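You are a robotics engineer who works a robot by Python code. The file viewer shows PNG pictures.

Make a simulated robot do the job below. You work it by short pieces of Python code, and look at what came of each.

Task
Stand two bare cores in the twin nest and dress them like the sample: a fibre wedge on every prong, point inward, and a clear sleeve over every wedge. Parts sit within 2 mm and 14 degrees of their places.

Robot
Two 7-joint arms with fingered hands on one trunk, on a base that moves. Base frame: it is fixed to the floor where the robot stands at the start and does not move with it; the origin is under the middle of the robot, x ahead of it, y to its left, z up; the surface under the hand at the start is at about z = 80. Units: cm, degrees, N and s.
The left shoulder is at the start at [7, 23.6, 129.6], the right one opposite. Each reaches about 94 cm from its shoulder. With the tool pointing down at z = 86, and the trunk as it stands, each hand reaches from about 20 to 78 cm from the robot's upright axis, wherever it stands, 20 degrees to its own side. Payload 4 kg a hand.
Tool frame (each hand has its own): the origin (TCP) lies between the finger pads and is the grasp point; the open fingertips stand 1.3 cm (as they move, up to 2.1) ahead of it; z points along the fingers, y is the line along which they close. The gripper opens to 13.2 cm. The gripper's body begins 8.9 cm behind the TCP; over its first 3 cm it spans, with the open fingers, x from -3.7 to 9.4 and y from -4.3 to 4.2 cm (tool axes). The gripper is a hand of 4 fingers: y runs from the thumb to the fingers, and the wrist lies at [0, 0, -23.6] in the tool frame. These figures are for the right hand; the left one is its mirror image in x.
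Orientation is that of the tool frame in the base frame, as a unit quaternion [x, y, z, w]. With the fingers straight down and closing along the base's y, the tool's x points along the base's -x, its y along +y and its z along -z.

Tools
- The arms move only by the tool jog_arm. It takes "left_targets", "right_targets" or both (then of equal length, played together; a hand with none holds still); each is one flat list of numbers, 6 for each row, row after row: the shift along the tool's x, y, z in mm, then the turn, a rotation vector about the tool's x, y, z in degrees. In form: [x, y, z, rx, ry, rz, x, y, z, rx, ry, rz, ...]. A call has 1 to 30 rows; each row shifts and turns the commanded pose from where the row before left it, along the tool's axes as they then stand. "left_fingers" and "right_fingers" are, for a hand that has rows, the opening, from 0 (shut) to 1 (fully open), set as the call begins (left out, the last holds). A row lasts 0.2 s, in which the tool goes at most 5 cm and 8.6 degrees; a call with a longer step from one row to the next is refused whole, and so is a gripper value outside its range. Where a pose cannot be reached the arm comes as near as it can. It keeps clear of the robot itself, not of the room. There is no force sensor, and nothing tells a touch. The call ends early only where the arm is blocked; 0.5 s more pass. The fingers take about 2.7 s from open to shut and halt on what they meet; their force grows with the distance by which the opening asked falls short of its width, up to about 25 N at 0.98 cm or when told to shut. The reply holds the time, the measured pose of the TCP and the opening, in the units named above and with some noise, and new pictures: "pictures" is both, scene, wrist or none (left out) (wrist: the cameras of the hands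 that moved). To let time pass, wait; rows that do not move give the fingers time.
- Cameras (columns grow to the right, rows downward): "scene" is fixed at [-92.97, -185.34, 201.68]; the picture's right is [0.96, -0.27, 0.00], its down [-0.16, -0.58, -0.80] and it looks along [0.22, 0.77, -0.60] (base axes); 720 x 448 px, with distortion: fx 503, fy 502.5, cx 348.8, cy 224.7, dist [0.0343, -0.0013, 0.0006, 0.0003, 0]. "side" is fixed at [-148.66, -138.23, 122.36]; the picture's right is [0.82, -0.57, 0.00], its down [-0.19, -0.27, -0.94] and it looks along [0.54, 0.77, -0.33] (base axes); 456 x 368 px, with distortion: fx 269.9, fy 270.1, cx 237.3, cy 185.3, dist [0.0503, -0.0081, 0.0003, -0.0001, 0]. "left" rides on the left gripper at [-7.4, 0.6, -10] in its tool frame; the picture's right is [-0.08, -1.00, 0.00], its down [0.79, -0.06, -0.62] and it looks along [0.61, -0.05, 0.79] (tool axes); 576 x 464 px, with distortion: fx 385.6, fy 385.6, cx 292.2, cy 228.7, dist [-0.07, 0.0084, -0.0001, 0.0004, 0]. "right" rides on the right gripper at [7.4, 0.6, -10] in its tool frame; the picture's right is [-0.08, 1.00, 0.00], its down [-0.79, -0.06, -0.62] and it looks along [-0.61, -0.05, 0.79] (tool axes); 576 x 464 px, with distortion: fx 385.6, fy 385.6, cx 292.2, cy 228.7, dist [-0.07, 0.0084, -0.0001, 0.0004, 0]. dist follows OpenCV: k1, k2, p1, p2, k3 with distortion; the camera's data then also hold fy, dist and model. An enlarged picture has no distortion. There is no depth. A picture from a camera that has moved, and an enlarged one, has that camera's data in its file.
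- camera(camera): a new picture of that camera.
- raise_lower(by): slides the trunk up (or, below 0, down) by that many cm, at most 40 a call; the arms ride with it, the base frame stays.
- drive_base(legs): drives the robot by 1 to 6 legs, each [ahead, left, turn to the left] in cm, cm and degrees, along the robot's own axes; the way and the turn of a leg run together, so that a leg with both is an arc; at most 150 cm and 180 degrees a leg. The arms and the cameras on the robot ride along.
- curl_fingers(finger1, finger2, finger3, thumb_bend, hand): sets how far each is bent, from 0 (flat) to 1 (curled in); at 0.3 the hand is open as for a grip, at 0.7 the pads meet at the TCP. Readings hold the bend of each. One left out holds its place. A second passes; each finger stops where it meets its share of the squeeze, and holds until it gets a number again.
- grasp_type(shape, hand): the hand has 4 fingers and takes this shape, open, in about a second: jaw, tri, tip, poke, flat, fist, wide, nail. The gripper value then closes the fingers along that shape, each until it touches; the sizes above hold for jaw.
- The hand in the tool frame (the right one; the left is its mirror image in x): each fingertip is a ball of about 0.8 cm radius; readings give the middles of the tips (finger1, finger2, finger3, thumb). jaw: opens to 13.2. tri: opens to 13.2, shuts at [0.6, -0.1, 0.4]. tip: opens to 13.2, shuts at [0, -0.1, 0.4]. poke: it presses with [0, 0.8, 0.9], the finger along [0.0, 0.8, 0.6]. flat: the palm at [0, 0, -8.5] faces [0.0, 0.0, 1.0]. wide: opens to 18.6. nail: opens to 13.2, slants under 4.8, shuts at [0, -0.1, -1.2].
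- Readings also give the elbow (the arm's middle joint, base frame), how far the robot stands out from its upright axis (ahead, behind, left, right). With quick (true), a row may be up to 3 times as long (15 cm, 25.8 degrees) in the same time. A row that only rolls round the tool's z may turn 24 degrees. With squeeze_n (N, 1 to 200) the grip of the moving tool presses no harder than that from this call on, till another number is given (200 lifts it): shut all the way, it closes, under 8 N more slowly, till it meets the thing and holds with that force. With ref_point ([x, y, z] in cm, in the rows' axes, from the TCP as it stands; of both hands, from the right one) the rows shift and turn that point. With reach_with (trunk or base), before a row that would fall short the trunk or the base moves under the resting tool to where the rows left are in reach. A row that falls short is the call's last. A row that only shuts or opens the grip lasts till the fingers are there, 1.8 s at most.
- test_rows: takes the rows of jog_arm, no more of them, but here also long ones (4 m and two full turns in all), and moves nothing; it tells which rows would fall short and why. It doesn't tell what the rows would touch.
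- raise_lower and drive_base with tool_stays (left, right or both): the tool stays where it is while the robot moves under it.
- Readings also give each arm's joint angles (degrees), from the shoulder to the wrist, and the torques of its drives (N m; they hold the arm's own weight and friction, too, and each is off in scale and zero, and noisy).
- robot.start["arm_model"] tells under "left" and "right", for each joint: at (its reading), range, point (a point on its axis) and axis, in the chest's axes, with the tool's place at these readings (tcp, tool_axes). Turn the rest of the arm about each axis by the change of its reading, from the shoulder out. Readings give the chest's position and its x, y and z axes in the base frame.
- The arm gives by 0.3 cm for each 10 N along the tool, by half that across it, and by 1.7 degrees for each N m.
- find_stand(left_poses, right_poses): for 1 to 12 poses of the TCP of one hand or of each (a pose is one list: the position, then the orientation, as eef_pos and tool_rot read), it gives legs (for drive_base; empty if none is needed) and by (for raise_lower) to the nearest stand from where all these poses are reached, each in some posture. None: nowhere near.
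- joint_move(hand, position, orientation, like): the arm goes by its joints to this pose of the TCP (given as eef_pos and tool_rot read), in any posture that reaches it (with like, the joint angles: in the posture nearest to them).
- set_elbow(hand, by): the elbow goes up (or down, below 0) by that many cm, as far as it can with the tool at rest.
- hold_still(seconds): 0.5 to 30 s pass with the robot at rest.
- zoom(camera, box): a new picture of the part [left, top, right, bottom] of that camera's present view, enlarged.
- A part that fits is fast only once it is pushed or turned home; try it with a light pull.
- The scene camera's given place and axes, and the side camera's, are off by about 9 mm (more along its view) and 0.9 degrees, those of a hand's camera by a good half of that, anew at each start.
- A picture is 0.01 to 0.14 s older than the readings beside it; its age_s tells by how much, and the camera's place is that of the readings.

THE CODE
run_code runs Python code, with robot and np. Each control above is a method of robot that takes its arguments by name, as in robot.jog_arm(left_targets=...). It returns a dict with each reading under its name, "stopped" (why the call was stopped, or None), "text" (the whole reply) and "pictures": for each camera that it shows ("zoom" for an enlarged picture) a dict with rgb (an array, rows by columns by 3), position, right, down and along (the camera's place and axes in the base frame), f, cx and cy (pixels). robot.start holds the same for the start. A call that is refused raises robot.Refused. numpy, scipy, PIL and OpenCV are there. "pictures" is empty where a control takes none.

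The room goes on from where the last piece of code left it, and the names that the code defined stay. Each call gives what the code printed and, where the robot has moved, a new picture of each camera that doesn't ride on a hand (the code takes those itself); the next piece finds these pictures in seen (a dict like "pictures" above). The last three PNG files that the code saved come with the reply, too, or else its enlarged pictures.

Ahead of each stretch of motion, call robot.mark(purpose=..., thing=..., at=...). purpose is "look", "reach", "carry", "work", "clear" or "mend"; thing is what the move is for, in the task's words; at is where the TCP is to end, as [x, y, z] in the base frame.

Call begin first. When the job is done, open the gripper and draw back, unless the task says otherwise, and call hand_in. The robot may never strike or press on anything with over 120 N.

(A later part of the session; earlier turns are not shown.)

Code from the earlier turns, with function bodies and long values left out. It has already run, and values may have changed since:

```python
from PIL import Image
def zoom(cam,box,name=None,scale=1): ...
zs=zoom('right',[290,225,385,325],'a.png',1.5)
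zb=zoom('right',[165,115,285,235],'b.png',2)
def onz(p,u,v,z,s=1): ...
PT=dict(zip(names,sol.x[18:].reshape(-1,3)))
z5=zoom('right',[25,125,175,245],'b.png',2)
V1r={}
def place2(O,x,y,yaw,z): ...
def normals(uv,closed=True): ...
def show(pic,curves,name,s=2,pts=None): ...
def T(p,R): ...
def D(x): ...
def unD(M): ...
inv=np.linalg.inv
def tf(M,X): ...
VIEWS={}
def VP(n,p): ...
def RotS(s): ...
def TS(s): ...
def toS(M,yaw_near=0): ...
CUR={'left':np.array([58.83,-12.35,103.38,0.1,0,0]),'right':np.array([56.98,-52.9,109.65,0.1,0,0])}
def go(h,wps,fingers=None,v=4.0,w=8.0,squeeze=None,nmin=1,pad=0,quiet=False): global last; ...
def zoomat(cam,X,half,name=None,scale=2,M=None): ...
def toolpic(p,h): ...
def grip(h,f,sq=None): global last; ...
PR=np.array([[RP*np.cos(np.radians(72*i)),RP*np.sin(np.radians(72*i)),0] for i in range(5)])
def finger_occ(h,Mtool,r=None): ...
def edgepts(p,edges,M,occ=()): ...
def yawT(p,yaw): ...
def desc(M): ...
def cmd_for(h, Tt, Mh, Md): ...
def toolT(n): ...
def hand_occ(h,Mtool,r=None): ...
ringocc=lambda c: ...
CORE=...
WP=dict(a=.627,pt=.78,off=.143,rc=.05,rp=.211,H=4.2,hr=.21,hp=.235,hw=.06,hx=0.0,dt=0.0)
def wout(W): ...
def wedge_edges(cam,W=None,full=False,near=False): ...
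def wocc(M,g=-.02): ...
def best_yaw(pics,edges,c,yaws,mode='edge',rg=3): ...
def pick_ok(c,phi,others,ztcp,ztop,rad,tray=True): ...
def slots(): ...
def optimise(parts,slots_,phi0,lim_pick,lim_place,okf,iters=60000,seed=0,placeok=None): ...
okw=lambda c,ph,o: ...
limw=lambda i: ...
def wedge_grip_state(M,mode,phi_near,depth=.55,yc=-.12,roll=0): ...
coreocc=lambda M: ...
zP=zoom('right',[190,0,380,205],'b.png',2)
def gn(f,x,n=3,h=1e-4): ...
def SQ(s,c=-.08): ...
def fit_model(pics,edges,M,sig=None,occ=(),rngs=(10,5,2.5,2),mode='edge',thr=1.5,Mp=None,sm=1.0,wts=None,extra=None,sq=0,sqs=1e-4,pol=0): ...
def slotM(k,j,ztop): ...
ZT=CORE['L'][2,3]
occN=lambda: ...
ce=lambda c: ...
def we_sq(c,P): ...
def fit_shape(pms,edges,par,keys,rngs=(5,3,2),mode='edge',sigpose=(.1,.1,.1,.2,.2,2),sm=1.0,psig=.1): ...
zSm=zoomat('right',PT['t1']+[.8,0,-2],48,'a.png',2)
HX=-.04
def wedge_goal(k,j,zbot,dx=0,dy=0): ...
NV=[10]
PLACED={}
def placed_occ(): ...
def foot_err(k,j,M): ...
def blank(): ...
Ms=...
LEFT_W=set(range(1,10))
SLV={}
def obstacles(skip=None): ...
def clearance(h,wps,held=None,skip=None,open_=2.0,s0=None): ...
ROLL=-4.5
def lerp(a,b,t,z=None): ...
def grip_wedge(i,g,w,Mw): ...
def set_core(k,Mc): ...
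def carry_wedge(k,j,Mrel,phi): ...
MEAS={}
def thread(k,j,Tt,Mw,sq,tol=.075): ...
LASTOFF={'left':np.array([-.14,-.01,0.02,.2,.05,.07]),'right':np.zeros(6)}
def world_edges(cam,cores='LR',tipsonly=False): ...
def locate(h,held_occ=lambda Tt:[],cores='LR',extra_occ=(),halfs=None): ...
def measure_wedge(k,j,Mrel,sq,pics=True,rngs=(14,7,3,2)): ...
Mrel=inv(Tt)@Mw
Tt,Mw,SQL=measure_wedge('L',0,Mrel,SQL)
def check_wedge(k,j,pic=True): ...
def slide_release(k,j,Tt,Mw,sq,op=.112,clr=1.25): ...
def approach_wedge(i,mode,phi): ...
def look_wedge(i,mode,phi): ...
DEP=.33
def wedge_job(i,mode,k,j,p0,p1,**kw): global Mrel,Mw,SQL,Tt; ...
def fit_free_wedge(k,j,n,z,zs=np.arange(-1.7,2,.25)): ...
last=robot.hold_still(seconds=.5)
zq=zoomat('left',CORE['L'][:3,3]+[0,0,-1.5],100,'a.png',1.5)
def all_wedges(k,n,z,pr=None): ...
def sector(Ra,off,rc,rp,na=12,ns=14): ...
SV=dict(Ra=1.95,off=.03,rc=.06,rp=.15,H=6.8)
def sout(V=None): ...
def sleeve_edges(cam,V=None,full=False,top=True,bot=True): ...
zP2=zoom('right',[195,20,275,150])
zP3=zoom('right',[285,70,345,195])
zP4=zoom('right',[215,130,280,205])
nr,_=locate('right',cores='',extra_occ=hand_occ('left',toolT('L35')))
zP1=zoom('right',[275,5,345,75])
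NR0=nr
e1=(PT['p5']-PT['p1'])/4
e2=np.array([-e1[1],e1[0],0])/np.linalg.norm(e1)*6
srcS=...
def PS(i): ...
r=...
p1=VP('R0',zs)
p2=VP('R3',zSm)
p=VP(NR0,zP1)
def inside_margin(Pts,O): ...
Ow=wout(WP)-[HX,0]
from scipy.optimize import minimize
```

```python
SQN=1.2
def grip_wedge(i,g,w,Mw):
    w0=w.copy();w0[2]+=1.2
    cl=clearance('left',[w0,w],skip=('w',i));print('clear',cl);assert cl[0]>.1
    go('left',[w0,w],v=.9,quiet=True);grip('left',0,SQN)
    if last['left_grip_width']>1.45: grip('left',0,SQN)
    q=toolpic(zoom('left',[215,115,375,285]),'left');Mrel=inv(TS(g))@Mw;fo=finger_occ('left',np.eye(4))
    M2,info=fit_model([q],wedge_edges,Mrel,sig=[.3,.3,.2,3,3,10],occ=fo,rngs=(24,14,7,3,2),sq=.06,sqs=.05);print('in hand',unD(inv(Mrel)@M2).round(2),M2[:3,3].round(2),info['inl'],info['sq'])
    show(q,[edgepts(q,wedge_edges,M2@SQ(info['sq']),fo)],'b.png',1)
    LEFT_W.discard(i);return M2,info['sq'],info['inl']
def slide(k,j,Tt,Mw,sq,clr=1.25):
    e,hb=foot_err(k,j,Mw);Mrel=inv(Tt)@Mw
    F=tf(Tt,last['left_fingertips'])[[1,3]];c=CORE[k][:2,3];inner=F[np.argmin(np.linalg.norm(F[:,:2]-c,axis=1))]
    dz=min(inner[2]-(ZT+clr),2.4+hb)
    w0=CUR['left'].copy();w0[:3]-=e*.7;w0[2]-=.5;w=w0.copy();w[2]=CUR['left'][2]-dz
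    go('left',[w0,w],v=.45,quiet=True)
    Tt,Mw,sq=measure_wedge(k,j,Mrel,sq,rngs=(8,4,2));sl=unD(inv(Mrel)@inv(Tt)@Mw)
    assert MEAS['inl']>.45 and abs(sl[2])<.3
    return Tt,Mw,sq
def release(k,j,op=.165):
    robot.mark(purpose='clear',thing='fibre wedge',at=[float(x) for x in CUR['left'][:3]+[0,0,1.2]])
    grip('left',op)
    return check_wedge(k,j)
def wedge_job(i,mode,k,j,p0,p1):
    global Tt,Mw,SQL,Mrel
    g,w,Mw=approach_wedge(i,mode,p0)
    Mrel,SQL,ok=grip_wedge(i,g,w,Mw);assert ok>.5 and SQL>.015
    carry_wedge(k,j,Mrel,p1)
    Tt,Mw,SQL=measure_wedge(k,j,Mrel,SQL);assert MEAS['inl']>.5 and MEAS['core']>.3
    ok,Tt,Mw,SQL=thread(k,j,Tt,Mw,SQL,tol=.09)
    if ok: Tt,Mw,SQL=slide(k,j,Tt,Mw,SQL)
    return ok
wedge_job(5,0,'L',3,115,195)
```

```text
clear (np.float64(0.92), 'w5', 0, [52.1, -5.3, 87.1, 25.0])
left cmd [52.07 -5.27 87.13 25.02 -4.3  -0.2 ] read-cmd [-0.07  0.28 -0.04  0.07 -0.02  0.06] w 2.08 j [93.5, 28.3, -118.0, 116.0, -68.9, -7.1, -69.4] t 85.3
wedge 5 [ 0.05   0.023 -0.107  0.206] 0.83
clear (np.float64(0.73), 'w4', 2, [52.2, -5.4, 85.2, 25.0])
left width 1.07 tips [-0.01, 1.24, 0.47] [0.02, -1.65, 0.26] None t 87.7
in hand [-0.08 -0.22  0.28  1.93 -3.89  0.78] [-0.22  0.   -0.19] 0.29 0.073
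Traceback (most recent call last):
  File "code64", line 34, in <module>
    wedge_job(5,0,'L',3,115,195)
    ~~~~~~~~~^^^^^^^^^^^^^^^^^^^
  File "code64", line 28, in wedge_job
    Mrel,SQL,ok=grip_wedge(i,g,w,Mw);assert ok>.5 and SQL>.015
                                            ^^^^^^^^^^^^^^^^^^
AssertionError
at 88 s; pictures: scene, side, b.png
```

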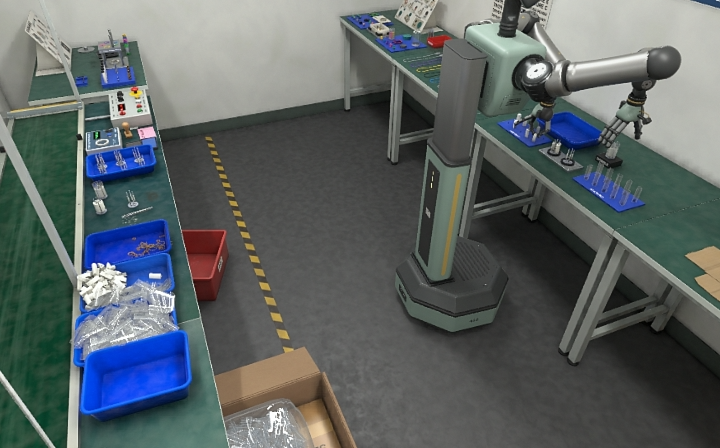

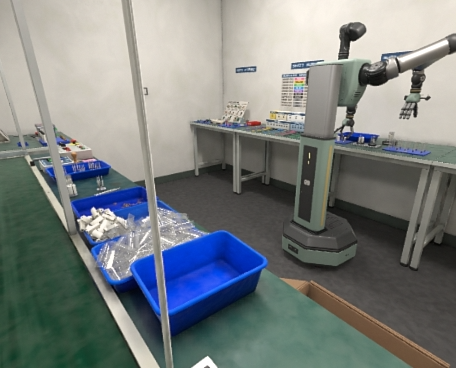

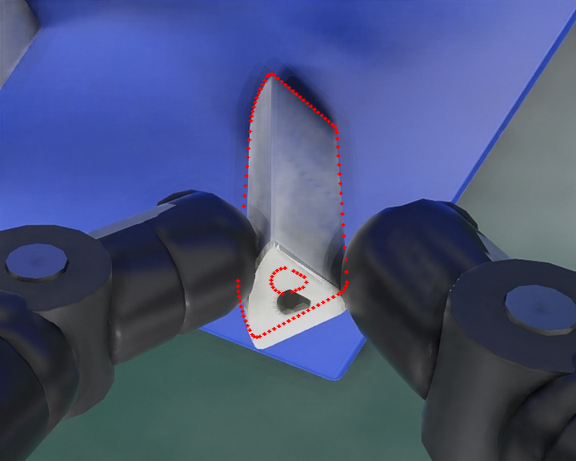

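```python
def fit_held(q,Mrel,sq,sig=(.3,.3,.2,3,3,10),rngs=(12,7,3,2)):
    fo=finger_occ('left',np.eye(4));best=None
    for d in[(0,0,0),(0,0,-.15),(0,-.12,-.15),(0,.12,-.15),(0,-.12,-.3),(0,0,-.3),(0,.12,-.3),(0,-.12,0),(0,.12,0),(0,0,.15),(0,-.24,-.15)]:
        M,info=fit_model([q],wedge_edges,T(d,np.eye(3))@Mrel,sig=sig,occ=fo,rngs=rngs,sq=sq,sqs=.05)
        if best is None or info['inl']>best[1]['inl']: best=M,info
        if info['inl']>.68: break
    return best
def grip_wedge(i,g,w,Mw):
    w0=w.copy();w0[2]+=1.2
    cl=clearance('left',[w0,w],skip=('w',i));print('clear',cl);assert cl[0]>.1
    go('left',[w0,w],v=.9,quiet=True);grip('left',0,SQN)
    if last['left_grip_width']>1.45: grip('left',0,SQN)
    q=toolpic(zoom('left',[215,115,375,285]),'left');Mrel=inv(TS(g))@Mw
    M2,info=fit_held(q,Mrel,.06);print('in hand',unD(inv(Mrel)@M2).round(2),M2[:3,3].round(2),info['inl'],info['sq'])
    show(q,[edgepts(q,wedge_edges,M2@SQ(info['sq']),finger_occ('left',np.eye(4)))],'b.png',1)
    LEFT_W.discard(i);return M2,info['sq'],info['inl']
q=toolpic(zoom('left',[215,115,375,285]),'left');g=wedge_grip_state(Mw,0,115,DEP,-.06,ROLL);M0=inv(TS(g))@Mw
Mrel,info=fit_held(q,M0,.06);SQL=info['sq'];print(unD(inv(M0)@Mrel).round(2),Mrel[:3,3],info)
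def place_wedge(k,j,p1):
    global Tt,Mw,SQL,Mrel
    carry_wedge(k,j,Mrel,p1)
    Tt,Mw,SQL=measure_wedge(k,j,Mrel,SQL);assert MEAS['inl']>.5 and MEAS['core']>.3
    ok,Tt,Mw,SQL=thread(k,j,Tt,Mw,SQL,tol=.09)
    if ok: Tt,Mw,SQL=slide(k,j,Tt,Mw,SQL)
    return ok
if info['inl']>.55: print(place_wedge('L',3,195))
```

```text
[-0.16  0.29  0.02 -3.99 -5.38 -1.45] [ 0.293 -0.099  0.068] {'med': 0.1, 'inl': 0.85, 'n': 90, 'per': [0.85], 'sq': 0.065}
clear (np.float64(1.03), 'coreL', 10, [52.9, -14.1, 93.6, 85.6])
left cmd [ 53.2  -17.97  93.09 106.13   0.77   3.94] read-cmd [-0.07  0.2  -0.11 -0.1   0.08 -0.13] w 0.92 j [97.1, 16.6, -107.6, 114.2, -69.9, -2.5, 22.4] t 91.2
R38 fit 0.52 327 tool-cmd [ 0.09 -0.18 -0.1   0.01  0.14 -0.2 ]
core moved [-0.002  0.028  0.     0.005] 0.52
L39 fit 0.66 350 tool-cmd [-0.12 -0.03  0.14 -0.02  0.05 -0.26]
  left   foot [-0.025  0.017  0.998] yaw,lean [-1.4  0.7  0.5] [0.65] 0.075
  stereo foot [-0.038  0.054  0.958] yaw,lean [-0.7  0.8  0.5] [0.69, 0.52] 0.064
  slip [ 0.03  0.03 -0.04 -0.11  0.75 -0.93]
R40 fit 0.52 329 tool-cmd [ 0.06 -0.16 -0.08  0.02  0.16 -0.18]
L41 fit 0.64 342 tool-cmd [-0.07 -0.03  0.11 -0.1   0.22 -0.11]
  left   foot [-0.055  0.017  0.237] yaw,lean [-1.4  0.9  0.3] [0.67] 0.072
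  stereo foot [-0.062  0.037  0.207] yaw,lean [-1.1  0.9  0.4] [0.73, 0.43] 0.067
  slip [-0.    0.01 -0.   -0.06 -0.02 -0.09]
R42 fit 0.5 314 tool-cmd [ 0.07 -0.15 -0.12  0.01  0.13 -0.22]
L43 fit 0.64 356 tool-cmd [-0.11 -0.18  0.09 -0.11  0.18 -0.16]
  left   foot [ 0.059  0.014 -0.425] yaw,lean [-1.3  1.   1.6] [0.77] 0.075
  stereo foot [ 0.052  0.049 -0.48 ] yaw,lean [-1.1  0.9  1.8] [0.81, 0.44] 0.068
  slip [ 0.   -0.02  0.02 -1.32  0.07  0.04]
THREADED [-0.046 -0.045  0.   ] -0.452808731986567
R44 fit 0.53 332 tool-cmd [ 0.07 -0.15 -0.09  0.02  0.15 -0.18]
L45 fit 0.57 355 tool-cmd [-0.15 -0.14  0.16 -0.17  0.14 -0.14]
  left   foot [ 0.034 -0.034 -2.342] yaw,lean [-1.2  1.1  1.8] [0.81] 0.071
  stereo foot [ 0.035 -0.026 -2.359] yaw,lean [-1.4  1.   1.9] [0.75, 0.55] 0.069
  slip [-0.    0.02 -0.02 -0.15  0.12 -0.01]
True
at 95 s; pictures: scene, side, a.png
```

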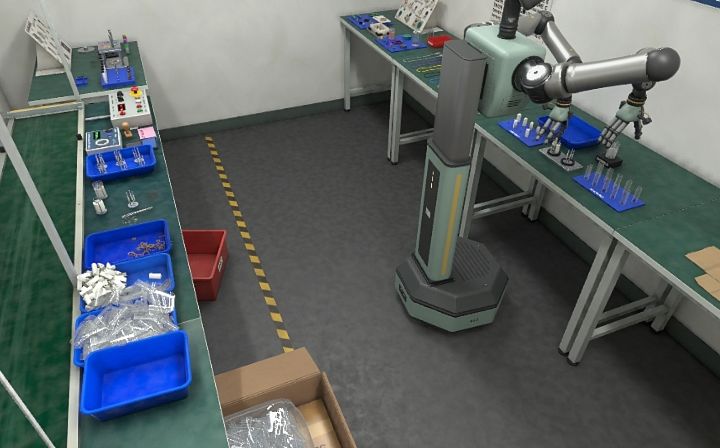

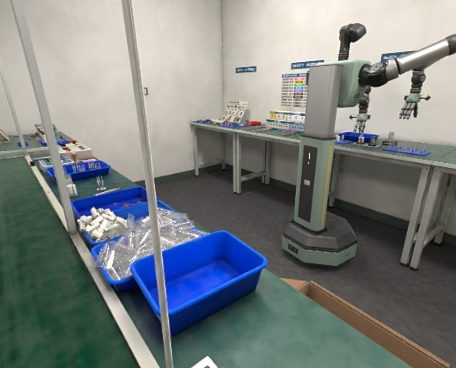

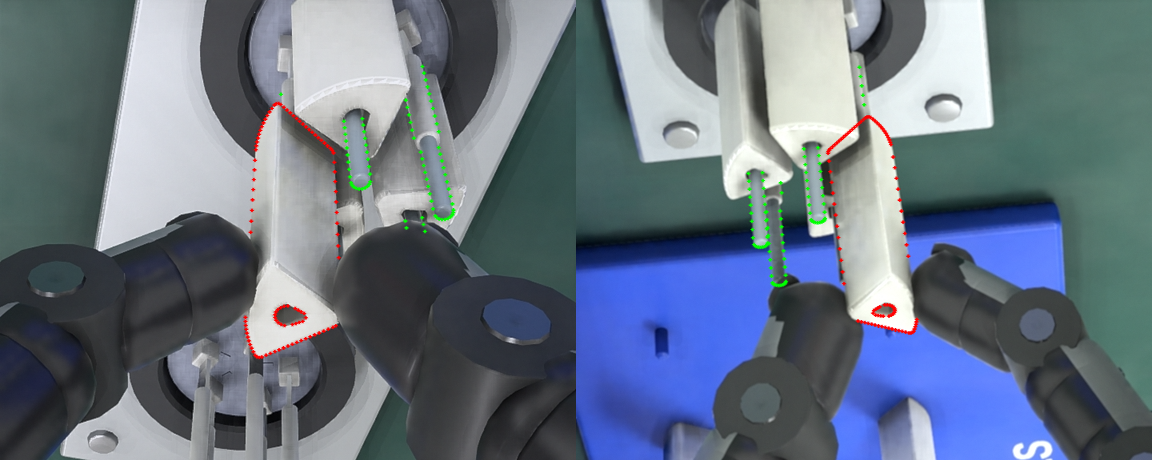

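```python
release('L',3)
zq=zoomat('left',CORE['L'][:3,3]+[0,0,-1.5],100);all_wedges('L','L%d'%NV[0],zq)
```

```text
left width 1.98 tips [-0.08, 1.93, 0.62] [-0.01, -1.97, 0.39] None t 96.5
L46 fit 0.58 237 tool-cmd [-0.15 -0.12  0.09 -0.18  0.32 -0.12]
  core [-0.01 -0.01 -0.02 -0.29 -0.28  0.22] 0.71
SEATED ('L', 3) [-0.03  0.05 -1.78 -9.61 -0.04  0.01] 0.87
('L', 2) [-0.04 -0.06 -1.73  3.3   0.16  0.07] 0.84 71
('L', 0) [ 0.01  0.   -1.76 10.62 -0.31 -0.15] 0.8 41
('L', 4) [ 0.06 -0.01 -1.73 -7.43  0.43 -0.53] 0.72 39
('L', 3) [ -0.02   0.06  -1.81 -10.06   0.21  -0.16] 0.79 63
at 97 s; pictures: scene, side, c.png
```

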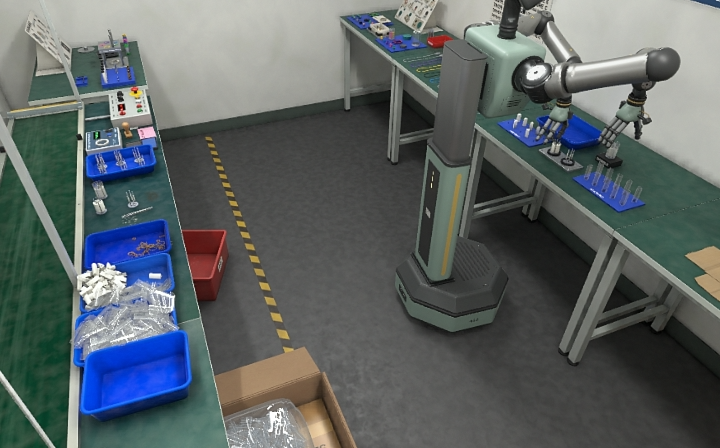

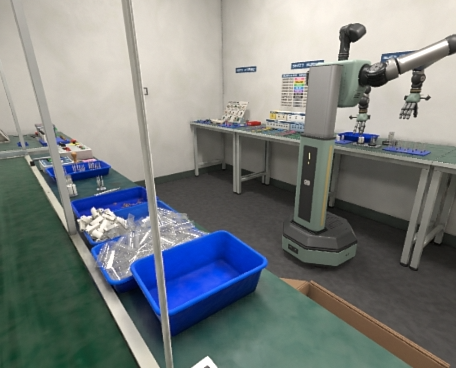

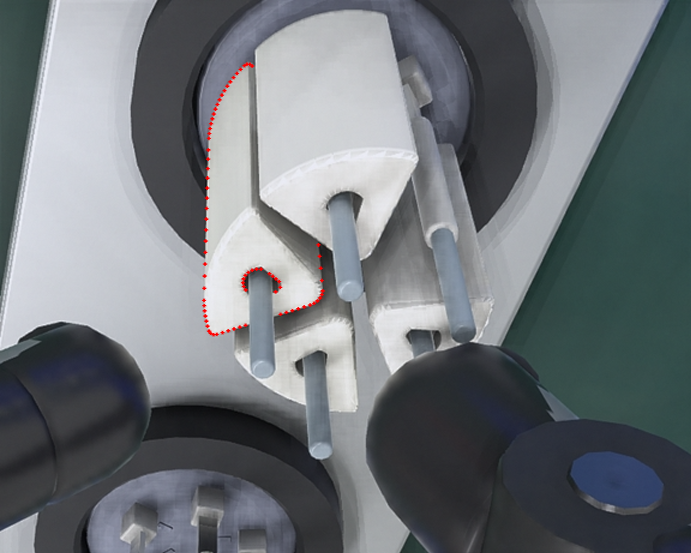

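```python
SQN=1.5;DEP=.42
def grip_wedge(i,g,w,Mw):
    w0=w.copy();w0[2]+=1.2
    cl=clearance('left',[w0,w],skip=('w',i));print('clear',cl);assert cl[0]>.1
    go('left',[w0,w],v=.9,quiet=True)
    Mrel=inv(TS(g))@Mw;q=toolpic(zoom('left',[215,115,375,285]),'left')
    M1,info=fit_held(q,Mrel,0,sig=(.3,.3,.2,.3,.3,3));d=M1[:3,3]-Mrel[:3,3];print('before closing',d.round(2),info['inl'])
    if info['inl']>.55 and (abs(d[0])>.13 or abs(d[1])>.2 or abs(d[2])>.22):
        w=CUR['left'].copy();w[:3]+=RotS(w).apply(d*.85);go('left',[w],v=.3,quiet=True)
    elif info['inl']>.55: Mrel=M1
    grip('left',0,SQN)
    if last['left_grip_width']>1.45: grip('left',0,SQN)
    q=toolpic(zoom('left',[215,115,375,285]),'left')
    M2,info=fit_held(q,Mrel,.06);print('in hand',unD(inv(Mrel)@M2).round(2),M2[:3,3].round(2),info['inl'],info['sq'])
    show(q,[edgepts(q,wedge_edges,M2@SQ(info['sq']),finger_occ('left',np.eye(4)))],'b.png',1)
    LEFT_W.discard(i);return M2,info['sq'],info['inl']
def tip_off(k,j,M):
    Rr=inv(slotM(k,j,ZT))@M;b=tf(Rr,[HX,0,-WP['H']]);t=tf(Rr,[HX,0,0]);x=b+(t-b)*(0-b[2])/(t[2]-b[2])
    print('at tip level',x[:2].round(3),'foot',b.round(3),'top',t.round(3),'yaw',desc(Rr)[3]);return x[:2],desc(Rr)[3]
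def wedge_job(i,mode,k,j,p0,p1):
    global Tt,Mw,SQL,Mrel
    g,w,Mw=approach_wedge(i,mode,p0)
    Mrel,SQL,ok=grip_wedge(i,g,w,Mw);assert ok>.5 and SQL>.015
    ok=place_wedge(k,j,p1);tip_off(k,j,Mw);return ok
wedge_job(2,1,'R',0,207,202)
```

```text
clear (np.float64(0.77), 'w2', 1, [50.5, 9.7, 87.0, 116.7])
left cmd [ 50.53   9.65  87.04 116.72  -4.3   -0.2 ] read-cmd [ 0.06  0.14  0.01 -0.12  0.01  0.02] w 1.99 j [96.7, 58.4, -121.1, 119.9, -66.4, -5.1, -4.8] t 100.0
wedge 2 [ 0.202  0.12  -0.088 -0.047] 0.8
clear (np.float64(1.15), 'w7', 3, [50.5, 9.9, 84.9, 116.6])
before closing [ 0.05 -0.01  0.1 ] 0.83
left width 1.04 tips [-0.04, 1.29, 0.48] [0.01, -1.53, 0.43] None t 102.2
in hand [ 0.07 -0.02  0.13  0.08  0.9  -2.16] [ 0.07 -0.19 -0.04] 0.69 0.073
clear (np.float64(0.94), 'coreL', 10, [54.3, -13.9, 93.5, 115.0])
left cmd [ 56.31 -26.35  93.01 114.29  -3.45  -0.16] read-cmd [ 0.16  0.03  0.14  0.04 -0.14 -0.11] w 0.98 j [98.4, -0.1, -109.6, 91.4, -68.7, 11.0, 26.0] t 106.6
R48 fit 0.58 306 tool-cmd [ 0.06 -0.17 -0.09  0.03  0.2  -0.2 ]
L49 fit 0.67 265 tool-cmd [-0.06 -0.25  0.16 -0.04 -0.13 -0.09]
  left   foot [-0.007 -0.201  1.188] yaw,lean [ 1.3 -0.1  0.9] [0.47] 0.123
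  stereo foot [ 0.008 -0.237  1.145] yaw,lean [ 1.3 -0.3  1. ] [0.54, 0.06] 0.117
  slip [-0.01  0.09  0.15 -1.11 -0.3   1.4 ]
Traceback (most recent call last):
  File "code67", line 26, in <module>
    wedge_job(2,1,'R',0,207,202)
    ~~~~~~~~~^^^^^^^^^^^^^^^^^^^
  File "code67", line 25, in wedge_job
    ok=place_wedge(k,j,p1);tip_off(k,j,Mw);return ok
  File "code65", line 23, in place_wedge
    Tt,Mw,SQL=measure_wedge(k,j,Mrel,SQL);assert MEAS['inl']>.5 and MEAS['core']>.3
                                                 ^^^^^^^^^^^^^^^^^^^^^^^^^^^^^^^^^^
AssertionError
at 107 s; pictures: scene, side, b.png, a.png
```

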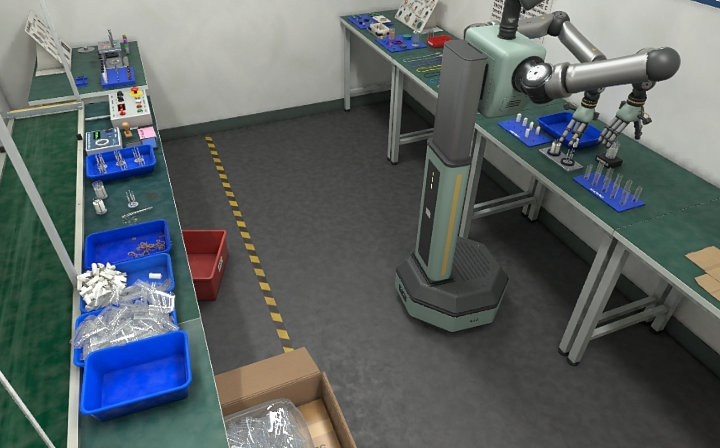

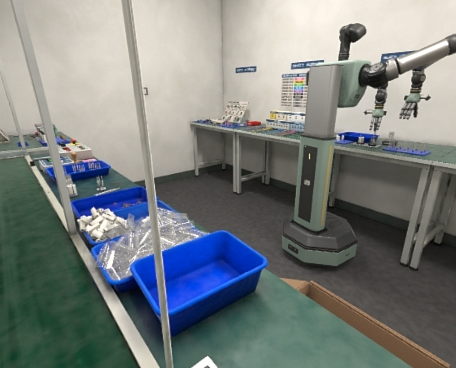

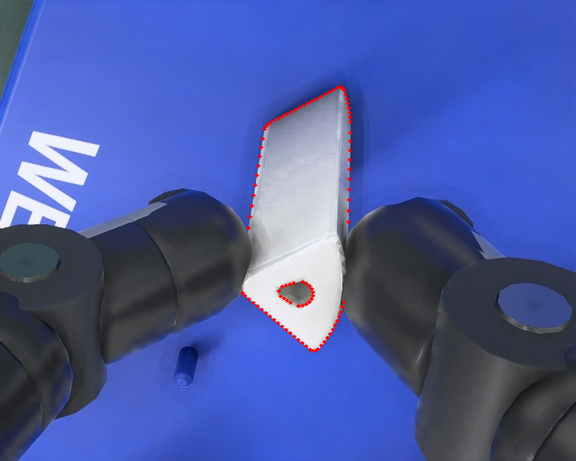

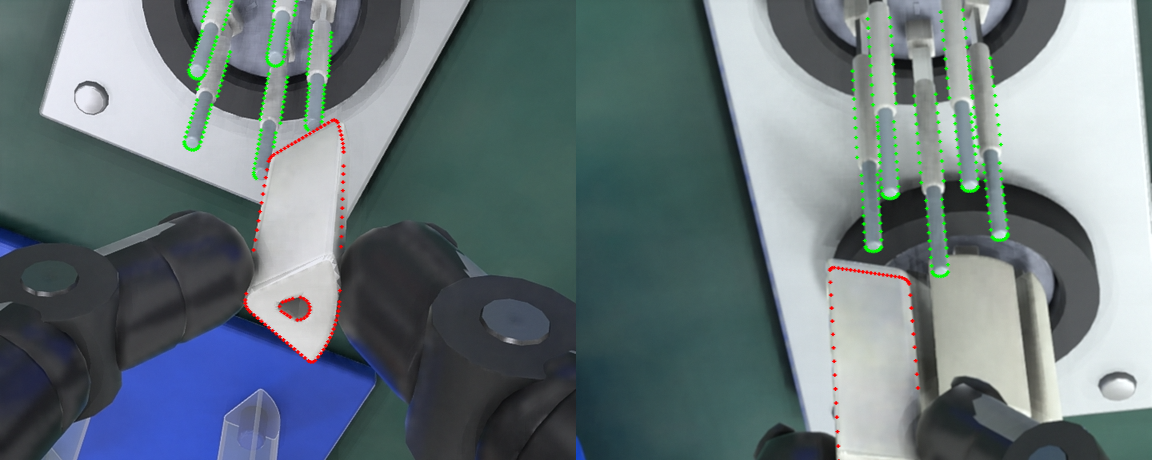

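```python
def measure_wedge(k,j,Mrel,sq,pics=True,rngs=(14,7,3,2)):
    Tt=TS(CUR['left']+LASTOFF['left']);lo=hand_occ('left',Tt);zL=zoom('left',[215,100,375,285]);q=toolpic(zL,'left');best=None
    for rg,sg in (((5,3,2),[.03,.03,.015,1,1,2]),(rngs,[.1,.1,.05,4,4,8]),((28,20)+tuple(rngs),[.15,.15,.1,5,5,10])):
        M,info=fit_model([q],wedge_edges,Mrel,sig=sg,occ=finger_occ('left',np.eye(4)),rngs=rg,sq=sq,sqs=.03,thr=1)
        if best is None or info['inl']>best[1]['inl']+.04: best=M,info
        if info['inl']>.7: break
    Mr,info=best
    nr,_=locate('right',cores='',extra_occ=lo+[wocc(Tt@Mr,.1)])
    p3=VP(nr,zoomat('right',tf(CORE[k],PR[j])+[0,0,0],48));p3['sm']=1.5
    Mc,ic=fit_model([p3],ce,CORE[k],sig=[.05,.05,.002,.01,.01,1.5],occ=[wocc(Tt@Mr,.1)]+lo+placed_occ(),rngs=(8,4,2))
    dc=(desc(Mc)-desc(CORE[k]))[:4]
    if ic['inl']>.35 and (np.abs(dc[:2]).max()>.025 or abs(dc[3])>.5): print('core moved',dc,ic['inl']);set_core(k,Mc)
    n,Tt=locate('left',lambda Tt:[wocc(Tt@Mr,.05)]);lo=hand_occ('left',Tt);M=Tt@Mr;p1=VP(n,zL)
    def rep(t,M,info):
        Rr=inv(slotM(k,j,ZT))@M;print(t,'foot',tf(Rr,[HX,0,-WP['H']-.03]).round(3),'yaw,lean',desc(Rr)[3:].round(1),info['per'],info['sq'])
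    rep('  left  ',M,info);p1['rs']=.6
    M_,i_=fit_model([p1,p3],wedge_edges,M,sig=[.1,.1,.1,5,5,10],occ=lo+occN()+placed_occ(),rngs=(8,5,3,2),sq=info['sq'],sqs=.05,thr=1);rep('  stereo',M_,i_)
    if i_['per'][0]>info['per'][0]-.1 and i_['per'][-1]>.25: M=M@D(.7*unD(inv(M)@M_))
    print('  slip',unD(inv(Mrel)@inv(Tt)@M).round(2))
    if pics:
        oc=[wocc(M,.05)]+lo+placed_occ()
        ims=[show(p,[edgepts(p,wedge_edges,M@SQ(info['sq']),lo),edgepts(p,ce,CORE[k],oc)],None,1) for p in [p1,p3]]
        Image.fromarray(np.hstack([i[:460] for i in ims])).save('a.png')
    MEAS.update(inl=max(info['per'][0],i_['per'][0]),core=MEAS['locleft'])
    return Tt,M,info['sq']
Tt,Mw,SQL=measure_wedge('R',0,Mrel,.085)
```

```text
R50 fit 0.58 299 tool-cmd [ 0.06 -0.17 -0.09  0.03  0.19 -0.19]
L51 fit 0.66 268 tool-cmd [-0.06 -0.25  0.16  0.   -0.13 -0.09]
  left   foot [ 0.003 -0.277  1.05 ] yaw,lean [ 0.7 -0.2  0.5] [0.51] 0.107
  stereo foot [ 0.007 -0.283  1.055] yaw,lean [ 0.7 -0.3  0.6] [0.46, 0.49] 0.099
  slip [-0.01 -0.01  0.01 -0.78 -0.48  0.81]
at 107 s; pictures: a.png
```

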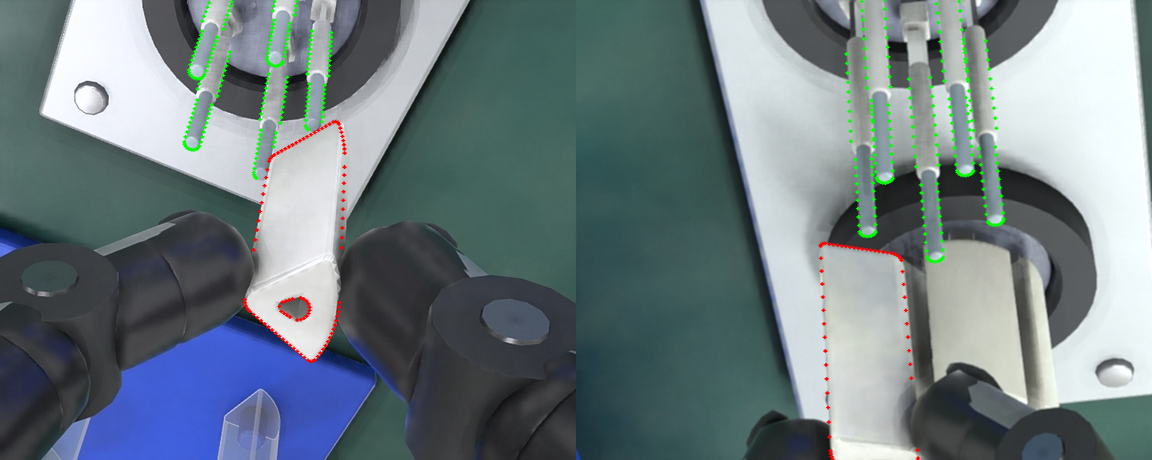

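```python
def thread(k,j,Tt,Mw,sq,tol=.09):
    for it in range(5):
        e,hb=foot_err(k,j,Mw);Mrel=inv(Tt)@Mw;d=desc(inv(slotM(k,j,ZT))@Mw)
        rot=it==0 and (abs(d[3])>2.5 or np.hypot(d[4],d[5])>1.0)
        if np.linalg.norm(e)<tol and hb<.55 and not rot: break
        zn=max(min(hb-.05,.25),.12)
        if rot: w=cmd_for('left',Tt,Mw,wedge_goal(k,j,ZT+zn))
        else: w=CUR['left'].copy();w[:3]-=e*(.9 if it==0 else .8);w[2]-=hb-zn
        go('left',[w],v=.3,w=1.5,pad=1,quiet=True)
        Tt,Mw,sq=measure_wedge(k,j,Mrel,sq,pics=False);assert MEAS['inl']>.4 and MEAS['core']>.3
    else: raise RuntimeError('not aligned')
    w0=CUR['left'].copy();w0[:3]-=e*.55;w0[2]-=max(hb-.05,.1);w=w0.copy();w[2]=CUR['left'][2]-hb-.45
    go('left',[w0,w],v=.2,pad=1,quiet=True)
    Tt,Mw,sq=measure_wedge(k,j,Mrel,sq)
    e,hb=foot_err(k,j,Mw);sl=unD(inv(Mrel)@inv(Tt)@Mw)
    ok=hb<-.22 and np.linalg.norm(e)<.14 and abs(sl[2])<.1 and np.abs(sl[3:5]).max()<3 and MEAS['inl']>.4
    print('THREADED' if ok else 'NOT SURE',e,hb);return ok,Tt,Mw,sq
def slide(k,j,Tt,Mw,sq,clr=1.25):
    e,hb=foot_err(k,j,Mw);Mrel=inv(Tt)@Mw;Rr=inv(slotM(k,j,ZT))@Mw
    F=tf(Tt,last['left_fingertips'])[[1,3]];c=CORE[k][:2,3];inner=F[np.argmin(np.linalg.norm(F[:,:2]-c,axis=1))]
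    dz=min(inner[2]-(ZT+clr),2.4+hb)
    e=tf(Mw,[HX,0,-1.8])-tf(CORE[k],PR[j]);e[2]=0
    w0=CUR['left'].copy();w0[:3]-=e*.8;w0[2]-=.6;w=w0.copy();w[2]=CUR['left'][2]-dz
    go('left',[w0,w],v=.45,quiet=True)
    Tt,Mw,sq=measure_wedge(k,j,Mrel,sq);sl=unD(inv(Mrel)@inv(Tt)@Mw)
    assert MEAS['inl']>.4 and abs(sl[2])<.3
    return Tt,Mw,sq
def place_wedge(k,j,p1):
    global Tt,Mw,SQL,Mrel
    carry_wedge(k,j,Mrel,p1)
    Tt,Mw,SQL=measure_wedge(k,j,Mrel,SQL+.01);assert MEAS['inl']>.4 and MEAS['core']>.3
    ok,Tt,Mw,SQL=thread(k,j,Tt,Mw,SQL,tol=.09)
    if ok: Tt,Mw,SQL=slide(k,j,Tt,Mw,SQL)
    return ok
ok,Tt,Mw,SQL=thread('R',0,Tt,Mw,SQL)
if ok: Tt,Mw,SQL=slide('R',0,Tt,Mw,SQL);tip_off('R',0,Mw)
```

```text
R52 fit 0.58 294 tool-cmd [ 0.05 -0.16 -0.09 -0.    0.19 -0.2 ]
L53 fit 0.67 250 tool-cmd [-0.07 -0.12  0.14 -0.05 -0.1  -0.1 ]
  left   foot [0.097 0.136 0.234] yaw,lean [-0.6 -1.1 -0.1] [0.56] 0.071
  stereo foot [0.098 0.134 0.231] yaw,lean [-0.5 -1.1 -0.1] [0.62, 0.44] 0.068
  slip [-0.01 -0.   -0.    0.67 -0.82 -1.23]
R54 fit 0.57 278 tool-cmd [ 0.04 -0.17 -0.09 -0.01  0.2  -0.21]
L55 fit 0.67 247 tool-cmd [-0.04 -0.11  0.06 -0.07 -0.09 -0.11]
  left   foot [0.047 0.034 0.102] yaw,lean [-0.7 -1.2 -0.1] [0.67] 0.071
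  stereo foot [0.049 0.035 0.11 ] yaw,lean [-0.3 -1.2 -0. ] [0.69, 0.39] 0.07
  slip [-0.    0.    0.   -0.06 -0.05  0.16]
R56 fit 0.55 254 tool-cmd [ 0.05 -0.16 -0.11 -0.    0.18 -0.23]
L57 fit 0.71 251 tool-cmd [ 0.01 -0.1   0.11 -0.05 -0.12 -0.07]
  left   foot [ 0.066 -0.002 -0.405] yaw,lean [-0.6 -1.1  0. ] [0.76] 0.072
  stereo foot [ 0.071 -0.009 -0.421] yaw,lean [-0.2 -1.3  0.1] [0.62, 0.54] 0.072
  slip [ 0.   -0.    0.   -0.03  0.1  -0.21]
THREADED [0.062 0.023 0.   ] -0.4048008730924253
R58 fit 0.52 225 tool-cmd [ 0.01 -0.15 -0.04 -0.12  0.19 -0.11]
core moved [-0.05  -0.01   0.     0.028] 0.54
L59 fit 0.7 198 tool-cmd [-0.11 -0.17  0.01 -0.15 -0.06 -0.05]
  left   foot [-0.02  -0.027 -2.269] yaw,lean [-0.7 -1.3 -0.1] [0.66] 0.07
  stereo foot [-0.019 -0.012 -2.269] yaw,lean [-0.5 -1.4 -0.3] [0.58, 0.54] 0.074
  slip [-0.01 -0.   -0.    0.3  -0.28  0.23]
at tip level [-0.075 -0.026] foot [-0.02  -0.017 -2.239] top [-0.117 -0.033  1.703] yaw -0.522
at 111 s; pictures: scene, side, a.png
```

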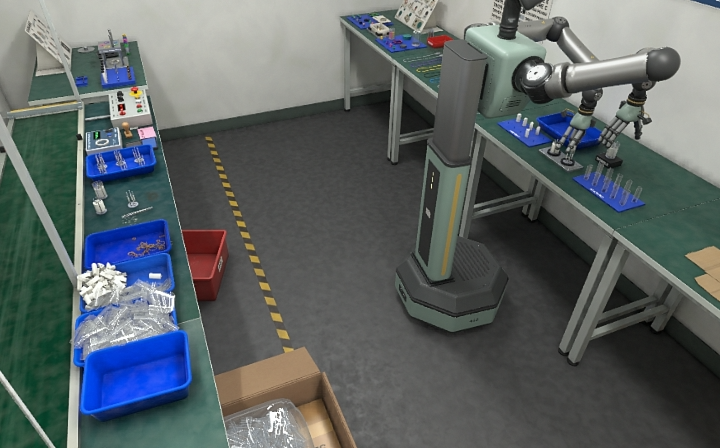

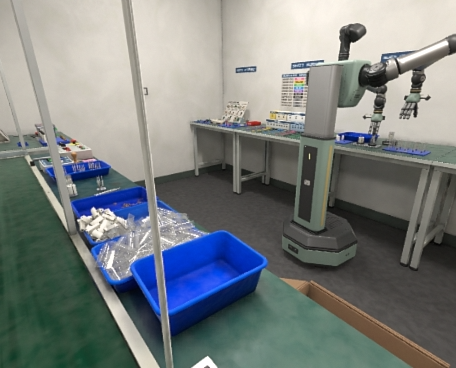

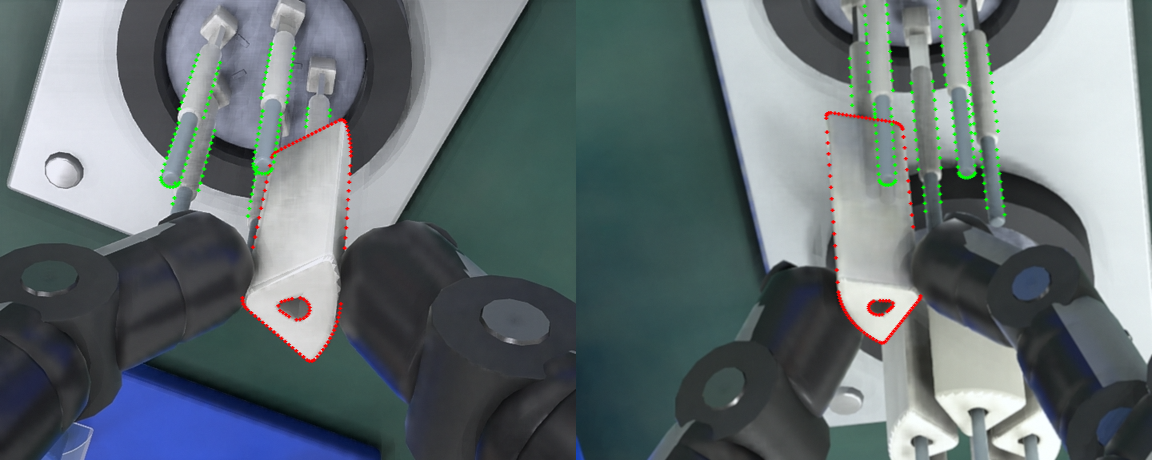

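```python
def prerot(k,j,Tt,Mw,sq,deg,shift=(0,0)):
    Mrel=inv(Tt)@Mw;s=CUR['left'];Tn=TS(s)@D([0,0,0,0,0,-deg]);w=toS(Tn,s[3])
    moved=tf(Tt@D([0,0,0,0,0,-deg])@Mrel,[HX,0,-1.8])-tf(Mw,[HX,0,-1.8])
    w[:3]+=slotM(k,j,ZT)[:3,:3]@[shift[0],shift[1],0]
    go('left',[w],v=.2,w=3,pad=1,quiet=True)
    Tt,Mw,sq=measure_wedge(k,j,Mrel,sq,pics=False);tip_off(k,j,Mw);return Tt,Mw,sq
Tt,Mw,SQL=prerot('R',0,Tt,Mw,SQL,-3.5,(.06,0))
release('R',0)
```

```text
R60 fit 0.55 238 tool-cmd [ 0.05 -0.15 -0.09 -0.04  0.15 -0.17]
core moved [ 0.053  0.01   0.    -0.061] 0.57
L61 fit 0.66 199 tool-cmd [-0.07 -0.12  0.04 -0.2   0.3  -0.24]
  left   foot [ 0.055 -0.013 -2.242] yaw,lean [-4.1 -1.6  0.2] [0.69] 0.07
  stereo foot [ 0.055 -0.02  -2.268] yaw,lean [-4.1 -1.5 -0. ] [0.7, 0.49] 0.067
  slip [ 0.01 -0.02 -0.02 -0.19  0.22 -0.08]
at tip level [-0.006 -0.016] foot [ 0.054 -0.018 -2.231] top [-0.052 -0.014  1.711] yaw -4.086
left width 1.97 tips [-0.05, 1.91, 0.58] [0.01, -2.0, 0.36] None t 114.1
L62 fit 0.66 129 tool-cmd [-0.06 -0.06  0.02 -0.14  0.15 -0.06]
  core [ 0.01 -0.   -0.03 -0.37  0.02  0.27] 0.66
SEATED ('R', 0) [  0.02  -0.02  -1.7  -12.25   0.08   0.23] 0.69
at 114 s; pictures: scene, side, c.png
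```

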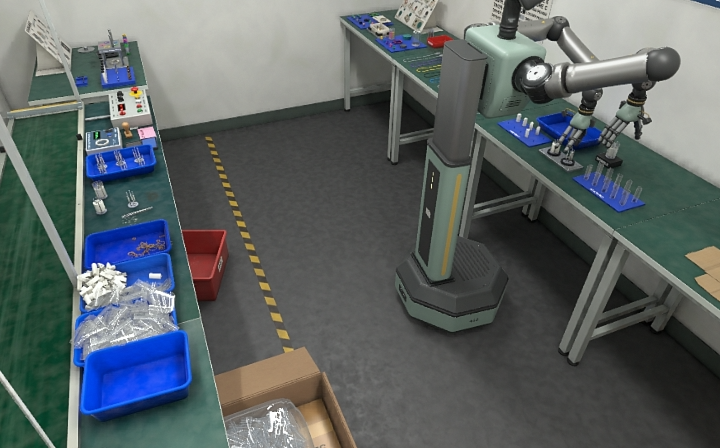

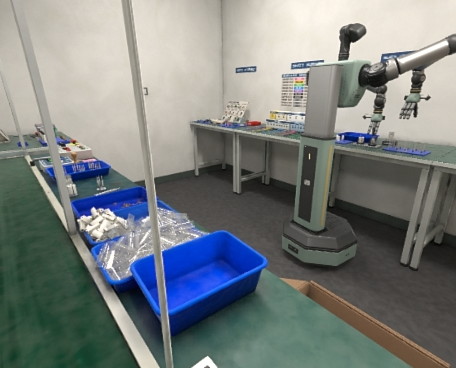

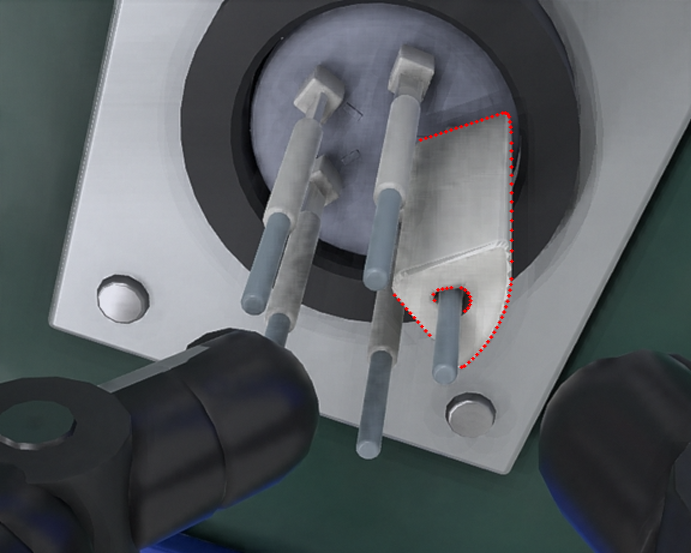

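```python
LEFT_S=set(range(1,11));OFFN=np.array([-.08,-.1,.1,-.05,0,0]);OFFW=np.array([-.1,.08,.06,-.1,-.1,.1])
if wedge_job(6,0,'R',3,234,238): release('R',3)
```

```text
clear (np.float64(0.81), 'w6', 1, [56.1, 15.3, 87.0, 144.2])
left cmd [ 56.06  15.3   87.04 144.2   -4.4   -0.1 ] read-cmd [ 0.04  0.1   0.22  0.02 -0.02 -0.16] w 2.01 j [101.6, 60.4, -125.7, 107.8, -63.3, 2.2, 9.1] t 118.2
wedge 6 [ 0.04   0.172  0.055 -0.567] 0.87
clear (np.float64(1.39), 'w7', 2, [56.1, 15.5, 84.7, 143.7])
before closing [ 0.   -0.04 -0.07] 0.86
left width 1.01 tips [-0.03, 1.35, 0.5] [0.02, -1.51, 0.41] None t 120.6
in hand [-0.04  0.01  0.14 -0.03 -0.96  1.09] [ 0.01  0.   -0.2 ] 0.8 0.069
clear (np.float64(0.81), 'coreL', 10, [55.1, -14.1, 93.3, 146.0])
left cmd [ 54.71 -27.72  92.76 146.85  -3.51  -0.05] read-cmd [ 0.11  0.15 -0.03 -0.1  -0.11 -0.06] w 1.01 j [97.9, 0.1, -108.1, 95.2, -68.2, 7.8, 61.9] t 125.5
R64 fit 0.56 281 tool-cmd [ 0.06 -0.16 -0.11  0.02  0.17 -0.21]
L65 fit 0.67 392 tool-cmd [-0.   -0.12  0.05 -0.14 -0.05 -0.15]
  left   foot [-0.106 -0.003  1.084] yaw,lean [2.9 1.2 0.2] [0.52] 0.142
  stereo foot [-0.103  0.096  0.908] yaw,lean [4.2 1.1 0.8] [0.39, 0.16] 0.127
  slip [ 0.01 -0.06  0.23 -0.02  1.24  2.95]
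R66 fit 0.54 252 tool-cmd [ 0.08 -0.15 -0.12  0.03  0.13 -0.24]
L67 fit 0.66 400 tool-cmd [ 0.02 -0.06  0.15  0.26  0.22 -0.27]
  left   foot [-0.077  0.006  0.357] yaw,lean [ 0.8  0.4 -0.2] [0.52] 0.138
  stereo foot [-0.068  0.031  0.32 ] yaw,lean [ 1.3  0.3 -0.2] [0.42, 0.06] 0.124
  slip [ 0.    0.   -0.    0.31  0.08  0.43]
R68 fit 0.57 250 tool-cmd [ 0.08 -0.17 -0.1   0.04  0.15 -0.23]
L69 fit 0.65 398 tool-cmd [-0.02 -0.13  0.07  0.12  0.29 -0.35]
  left   foot [ 0.014 -0.005 -0.597] yaw,lean [1.9 0.9 0.8] [0.57] 0.108
  stereo foot [ 0.076  0.037 -0.728] yaw,lean [2.9 0.1 1.7] [0.59, 0.48] 0.079
  slip [ 0.02  0.13 -0.15 -1.54 -0.07  1.94]
NOT SURE [-0.01  -0.061  0.   ] -0.6886907751337072
at tip level [0.061 0.041] foot [ 0.057  0.025 -0.659] top [0.08  0.122 3.283] yaw 2.618
at 128 s; pictures: scene, side, b.png, a.png
```

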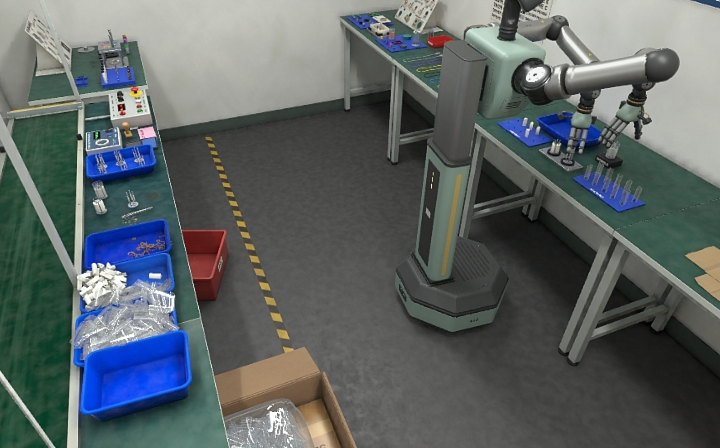

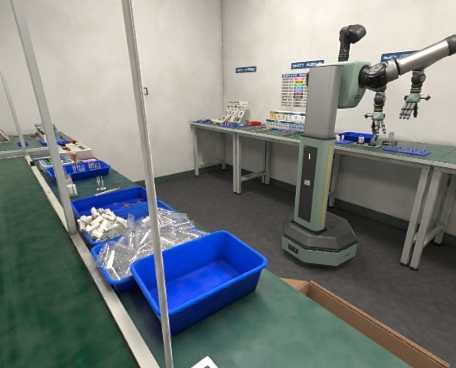

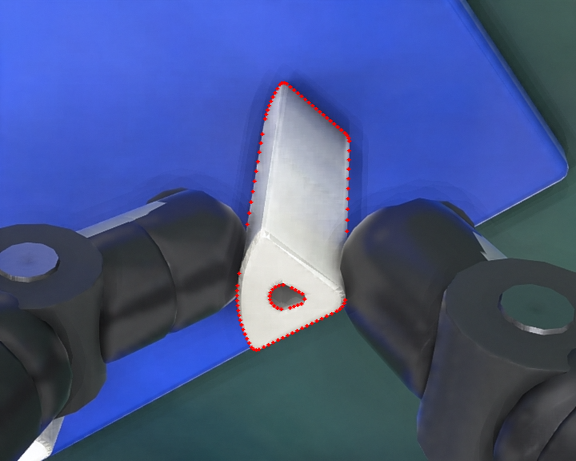

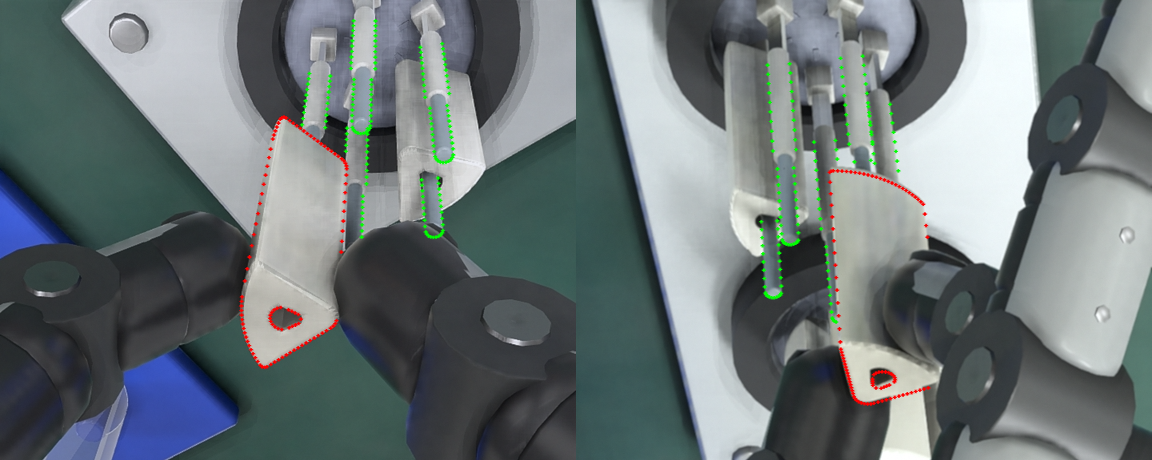

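```python
def fit_in_hand(q,Mrel,sq):
    fo=finger_occ('left',np.eye(4));res=[]
    starts=[np.zeros(6)]+[np.array(d,float) for d in[(0,0,0,1.5,0,0),(0,0,0,-1.5,0,0),(0,0,0,0,1.5,0),(0,0,0,0,-1.5,0),(0,0,0,0,0,3),(0,0,0,0,0,-3),(.05,0,0,0,0,0),(-.05,0,0,0,0,0),(0,0,.08,0,0,0),(0,0,-.08,0,0,0),(0,0,.2,0,0,0),(0,0,.35,0,0,0)]]
    for n,d in enumerate(starts):
        piv=T([0,0,-.55],np.eye(3));M0=Mrel@piv@D(d)@inv(piv)
        M,info=fit_model([q],wedge_edges,M0,sig=[.06,.06,.02,2,2,3],occ=fo,rngs=(7,4,2),sq=sq,sqs=.004,thr=1)
        res.append((info['inl']-.15*abs(unD(inv(Mrel)@M)[2]),n,M,info))
        if info['inl']>.74: break
    r=max(res,key=lambda r:r[0]);return r[2],r[3]
def measure_wedge(k,j,Mrel,sq,pics=True):
    Tt=TS(CUR['left']+LASTOFF['left']);lo=hand_occ('left',Tt);zL=zoom('left',[215,100,375,285]);q=toolpic(zL,'left')
    Mr,info=fit_in_hand(q,Mrel,sq)
    nr,_=locate('right',cores='',extra_occ=lo+[wocc(Tt@Mr,.1)])
    p3=VP(nr,zoomat('right',tf(CORE[k],PR[j])+[0,0,0],48));p3['sm']=1.5
    Mc,ic=fit_model([p3],ce,CORE[k],sig=[.05,.05,.002,.01,.01,1.5],occ=[wocc(Tt@Mr,.1)]+lo+placed_occ(),rngs=(8,4,2))
    dc=(desc(Mc)-desc(CORE[k]))[:4]
    if ic['inl']>.35 and (np.abs(dc[:2]).max()>.025 or abs(dc[3])>.5): print('core moved',dc,ic['inl']);set_core(k,Mc)
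    n,Tt=locate('left',lambda Tt:[wocc(Tt@Mr,.05)]);lo=hand_occ('left',Tt);M=Tt@Mr;p1=VP(n,zL)
    def rep(t,M,info):
        Rr=inv(slotM(k,j,ZT))@M;print(t,'foot',tf(Rr,[HX,0,-WP['H']-.03]).round(3),'yaw,lean',desc(Rr)[3:].round(1),info['per'],info['sq'])
    rep('  left  ',M,info);p1['rs']=.6
    M_,i_=fit_model([p1,p3],wedge_edges,M,sig=[.1,.1,.05,5,5,10],occ=lo+occN()+placed_occ(),rngs=(8,5,3,2),sq=info['sq'],sqs=.004,thr=1);rep('  stereo',M_,i_)
    if i_['per'][0]>info['per'][0]-.1 and i_['per'][-1]>.25: M=M@D(.7*unD(inv(M)@M_))
    print('  slip',unD(inv(Mrel)@inv(Tt)@M).round(2))
    if pics:
        oc=[wocc(M,.05)]+lo+placed_occ()
        ims=[show(p,[edgepts(p,wedge_edges,M@SQ(info['sq']),lo),edgepts(p,ce,CORE[k],oc)],None,1) for p in [p1,p3]]
        Image.fromarray(np.hstack([i[:460] for i in ims])).save('a.png')
    MEAS.update(inl=max(info['per'][0],i_['per'][0]),core=MEAS['locleft'])
    return Tt,M,sq
Tt,Mw,SQL=measure_wedge('R',3,Mrel,.07);tip_off('R',3,Mw)
```

```text
R70 fit 0.54 234 tool-cmd [ 0.07 -0.17 -0.12  0.03  0.14 -0.24]
L71 fit 0.67 409 tool-cmd [-0.02 -0.13  0.07  0.12  0.29 -0.34]
  left   foot [ 0.076  0.053 -0.757] yaw,lean [2.5 0.  1.8] [0.72] 0.071
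  stereo foot [ 0.076  0.041 -0.734] yaw,lean [2.8 0.  1.7] [0.6, 0.54] 0.075
  slip [ 0.01  0.12  0.01 -1.6   0.89  5.24]
at tip level [0.077 0.077] foot [ 0.076  0.054 -0.727] top [0.077 0.176 3.214] yaw 2.528
at 128 s; pictures: a.png
```

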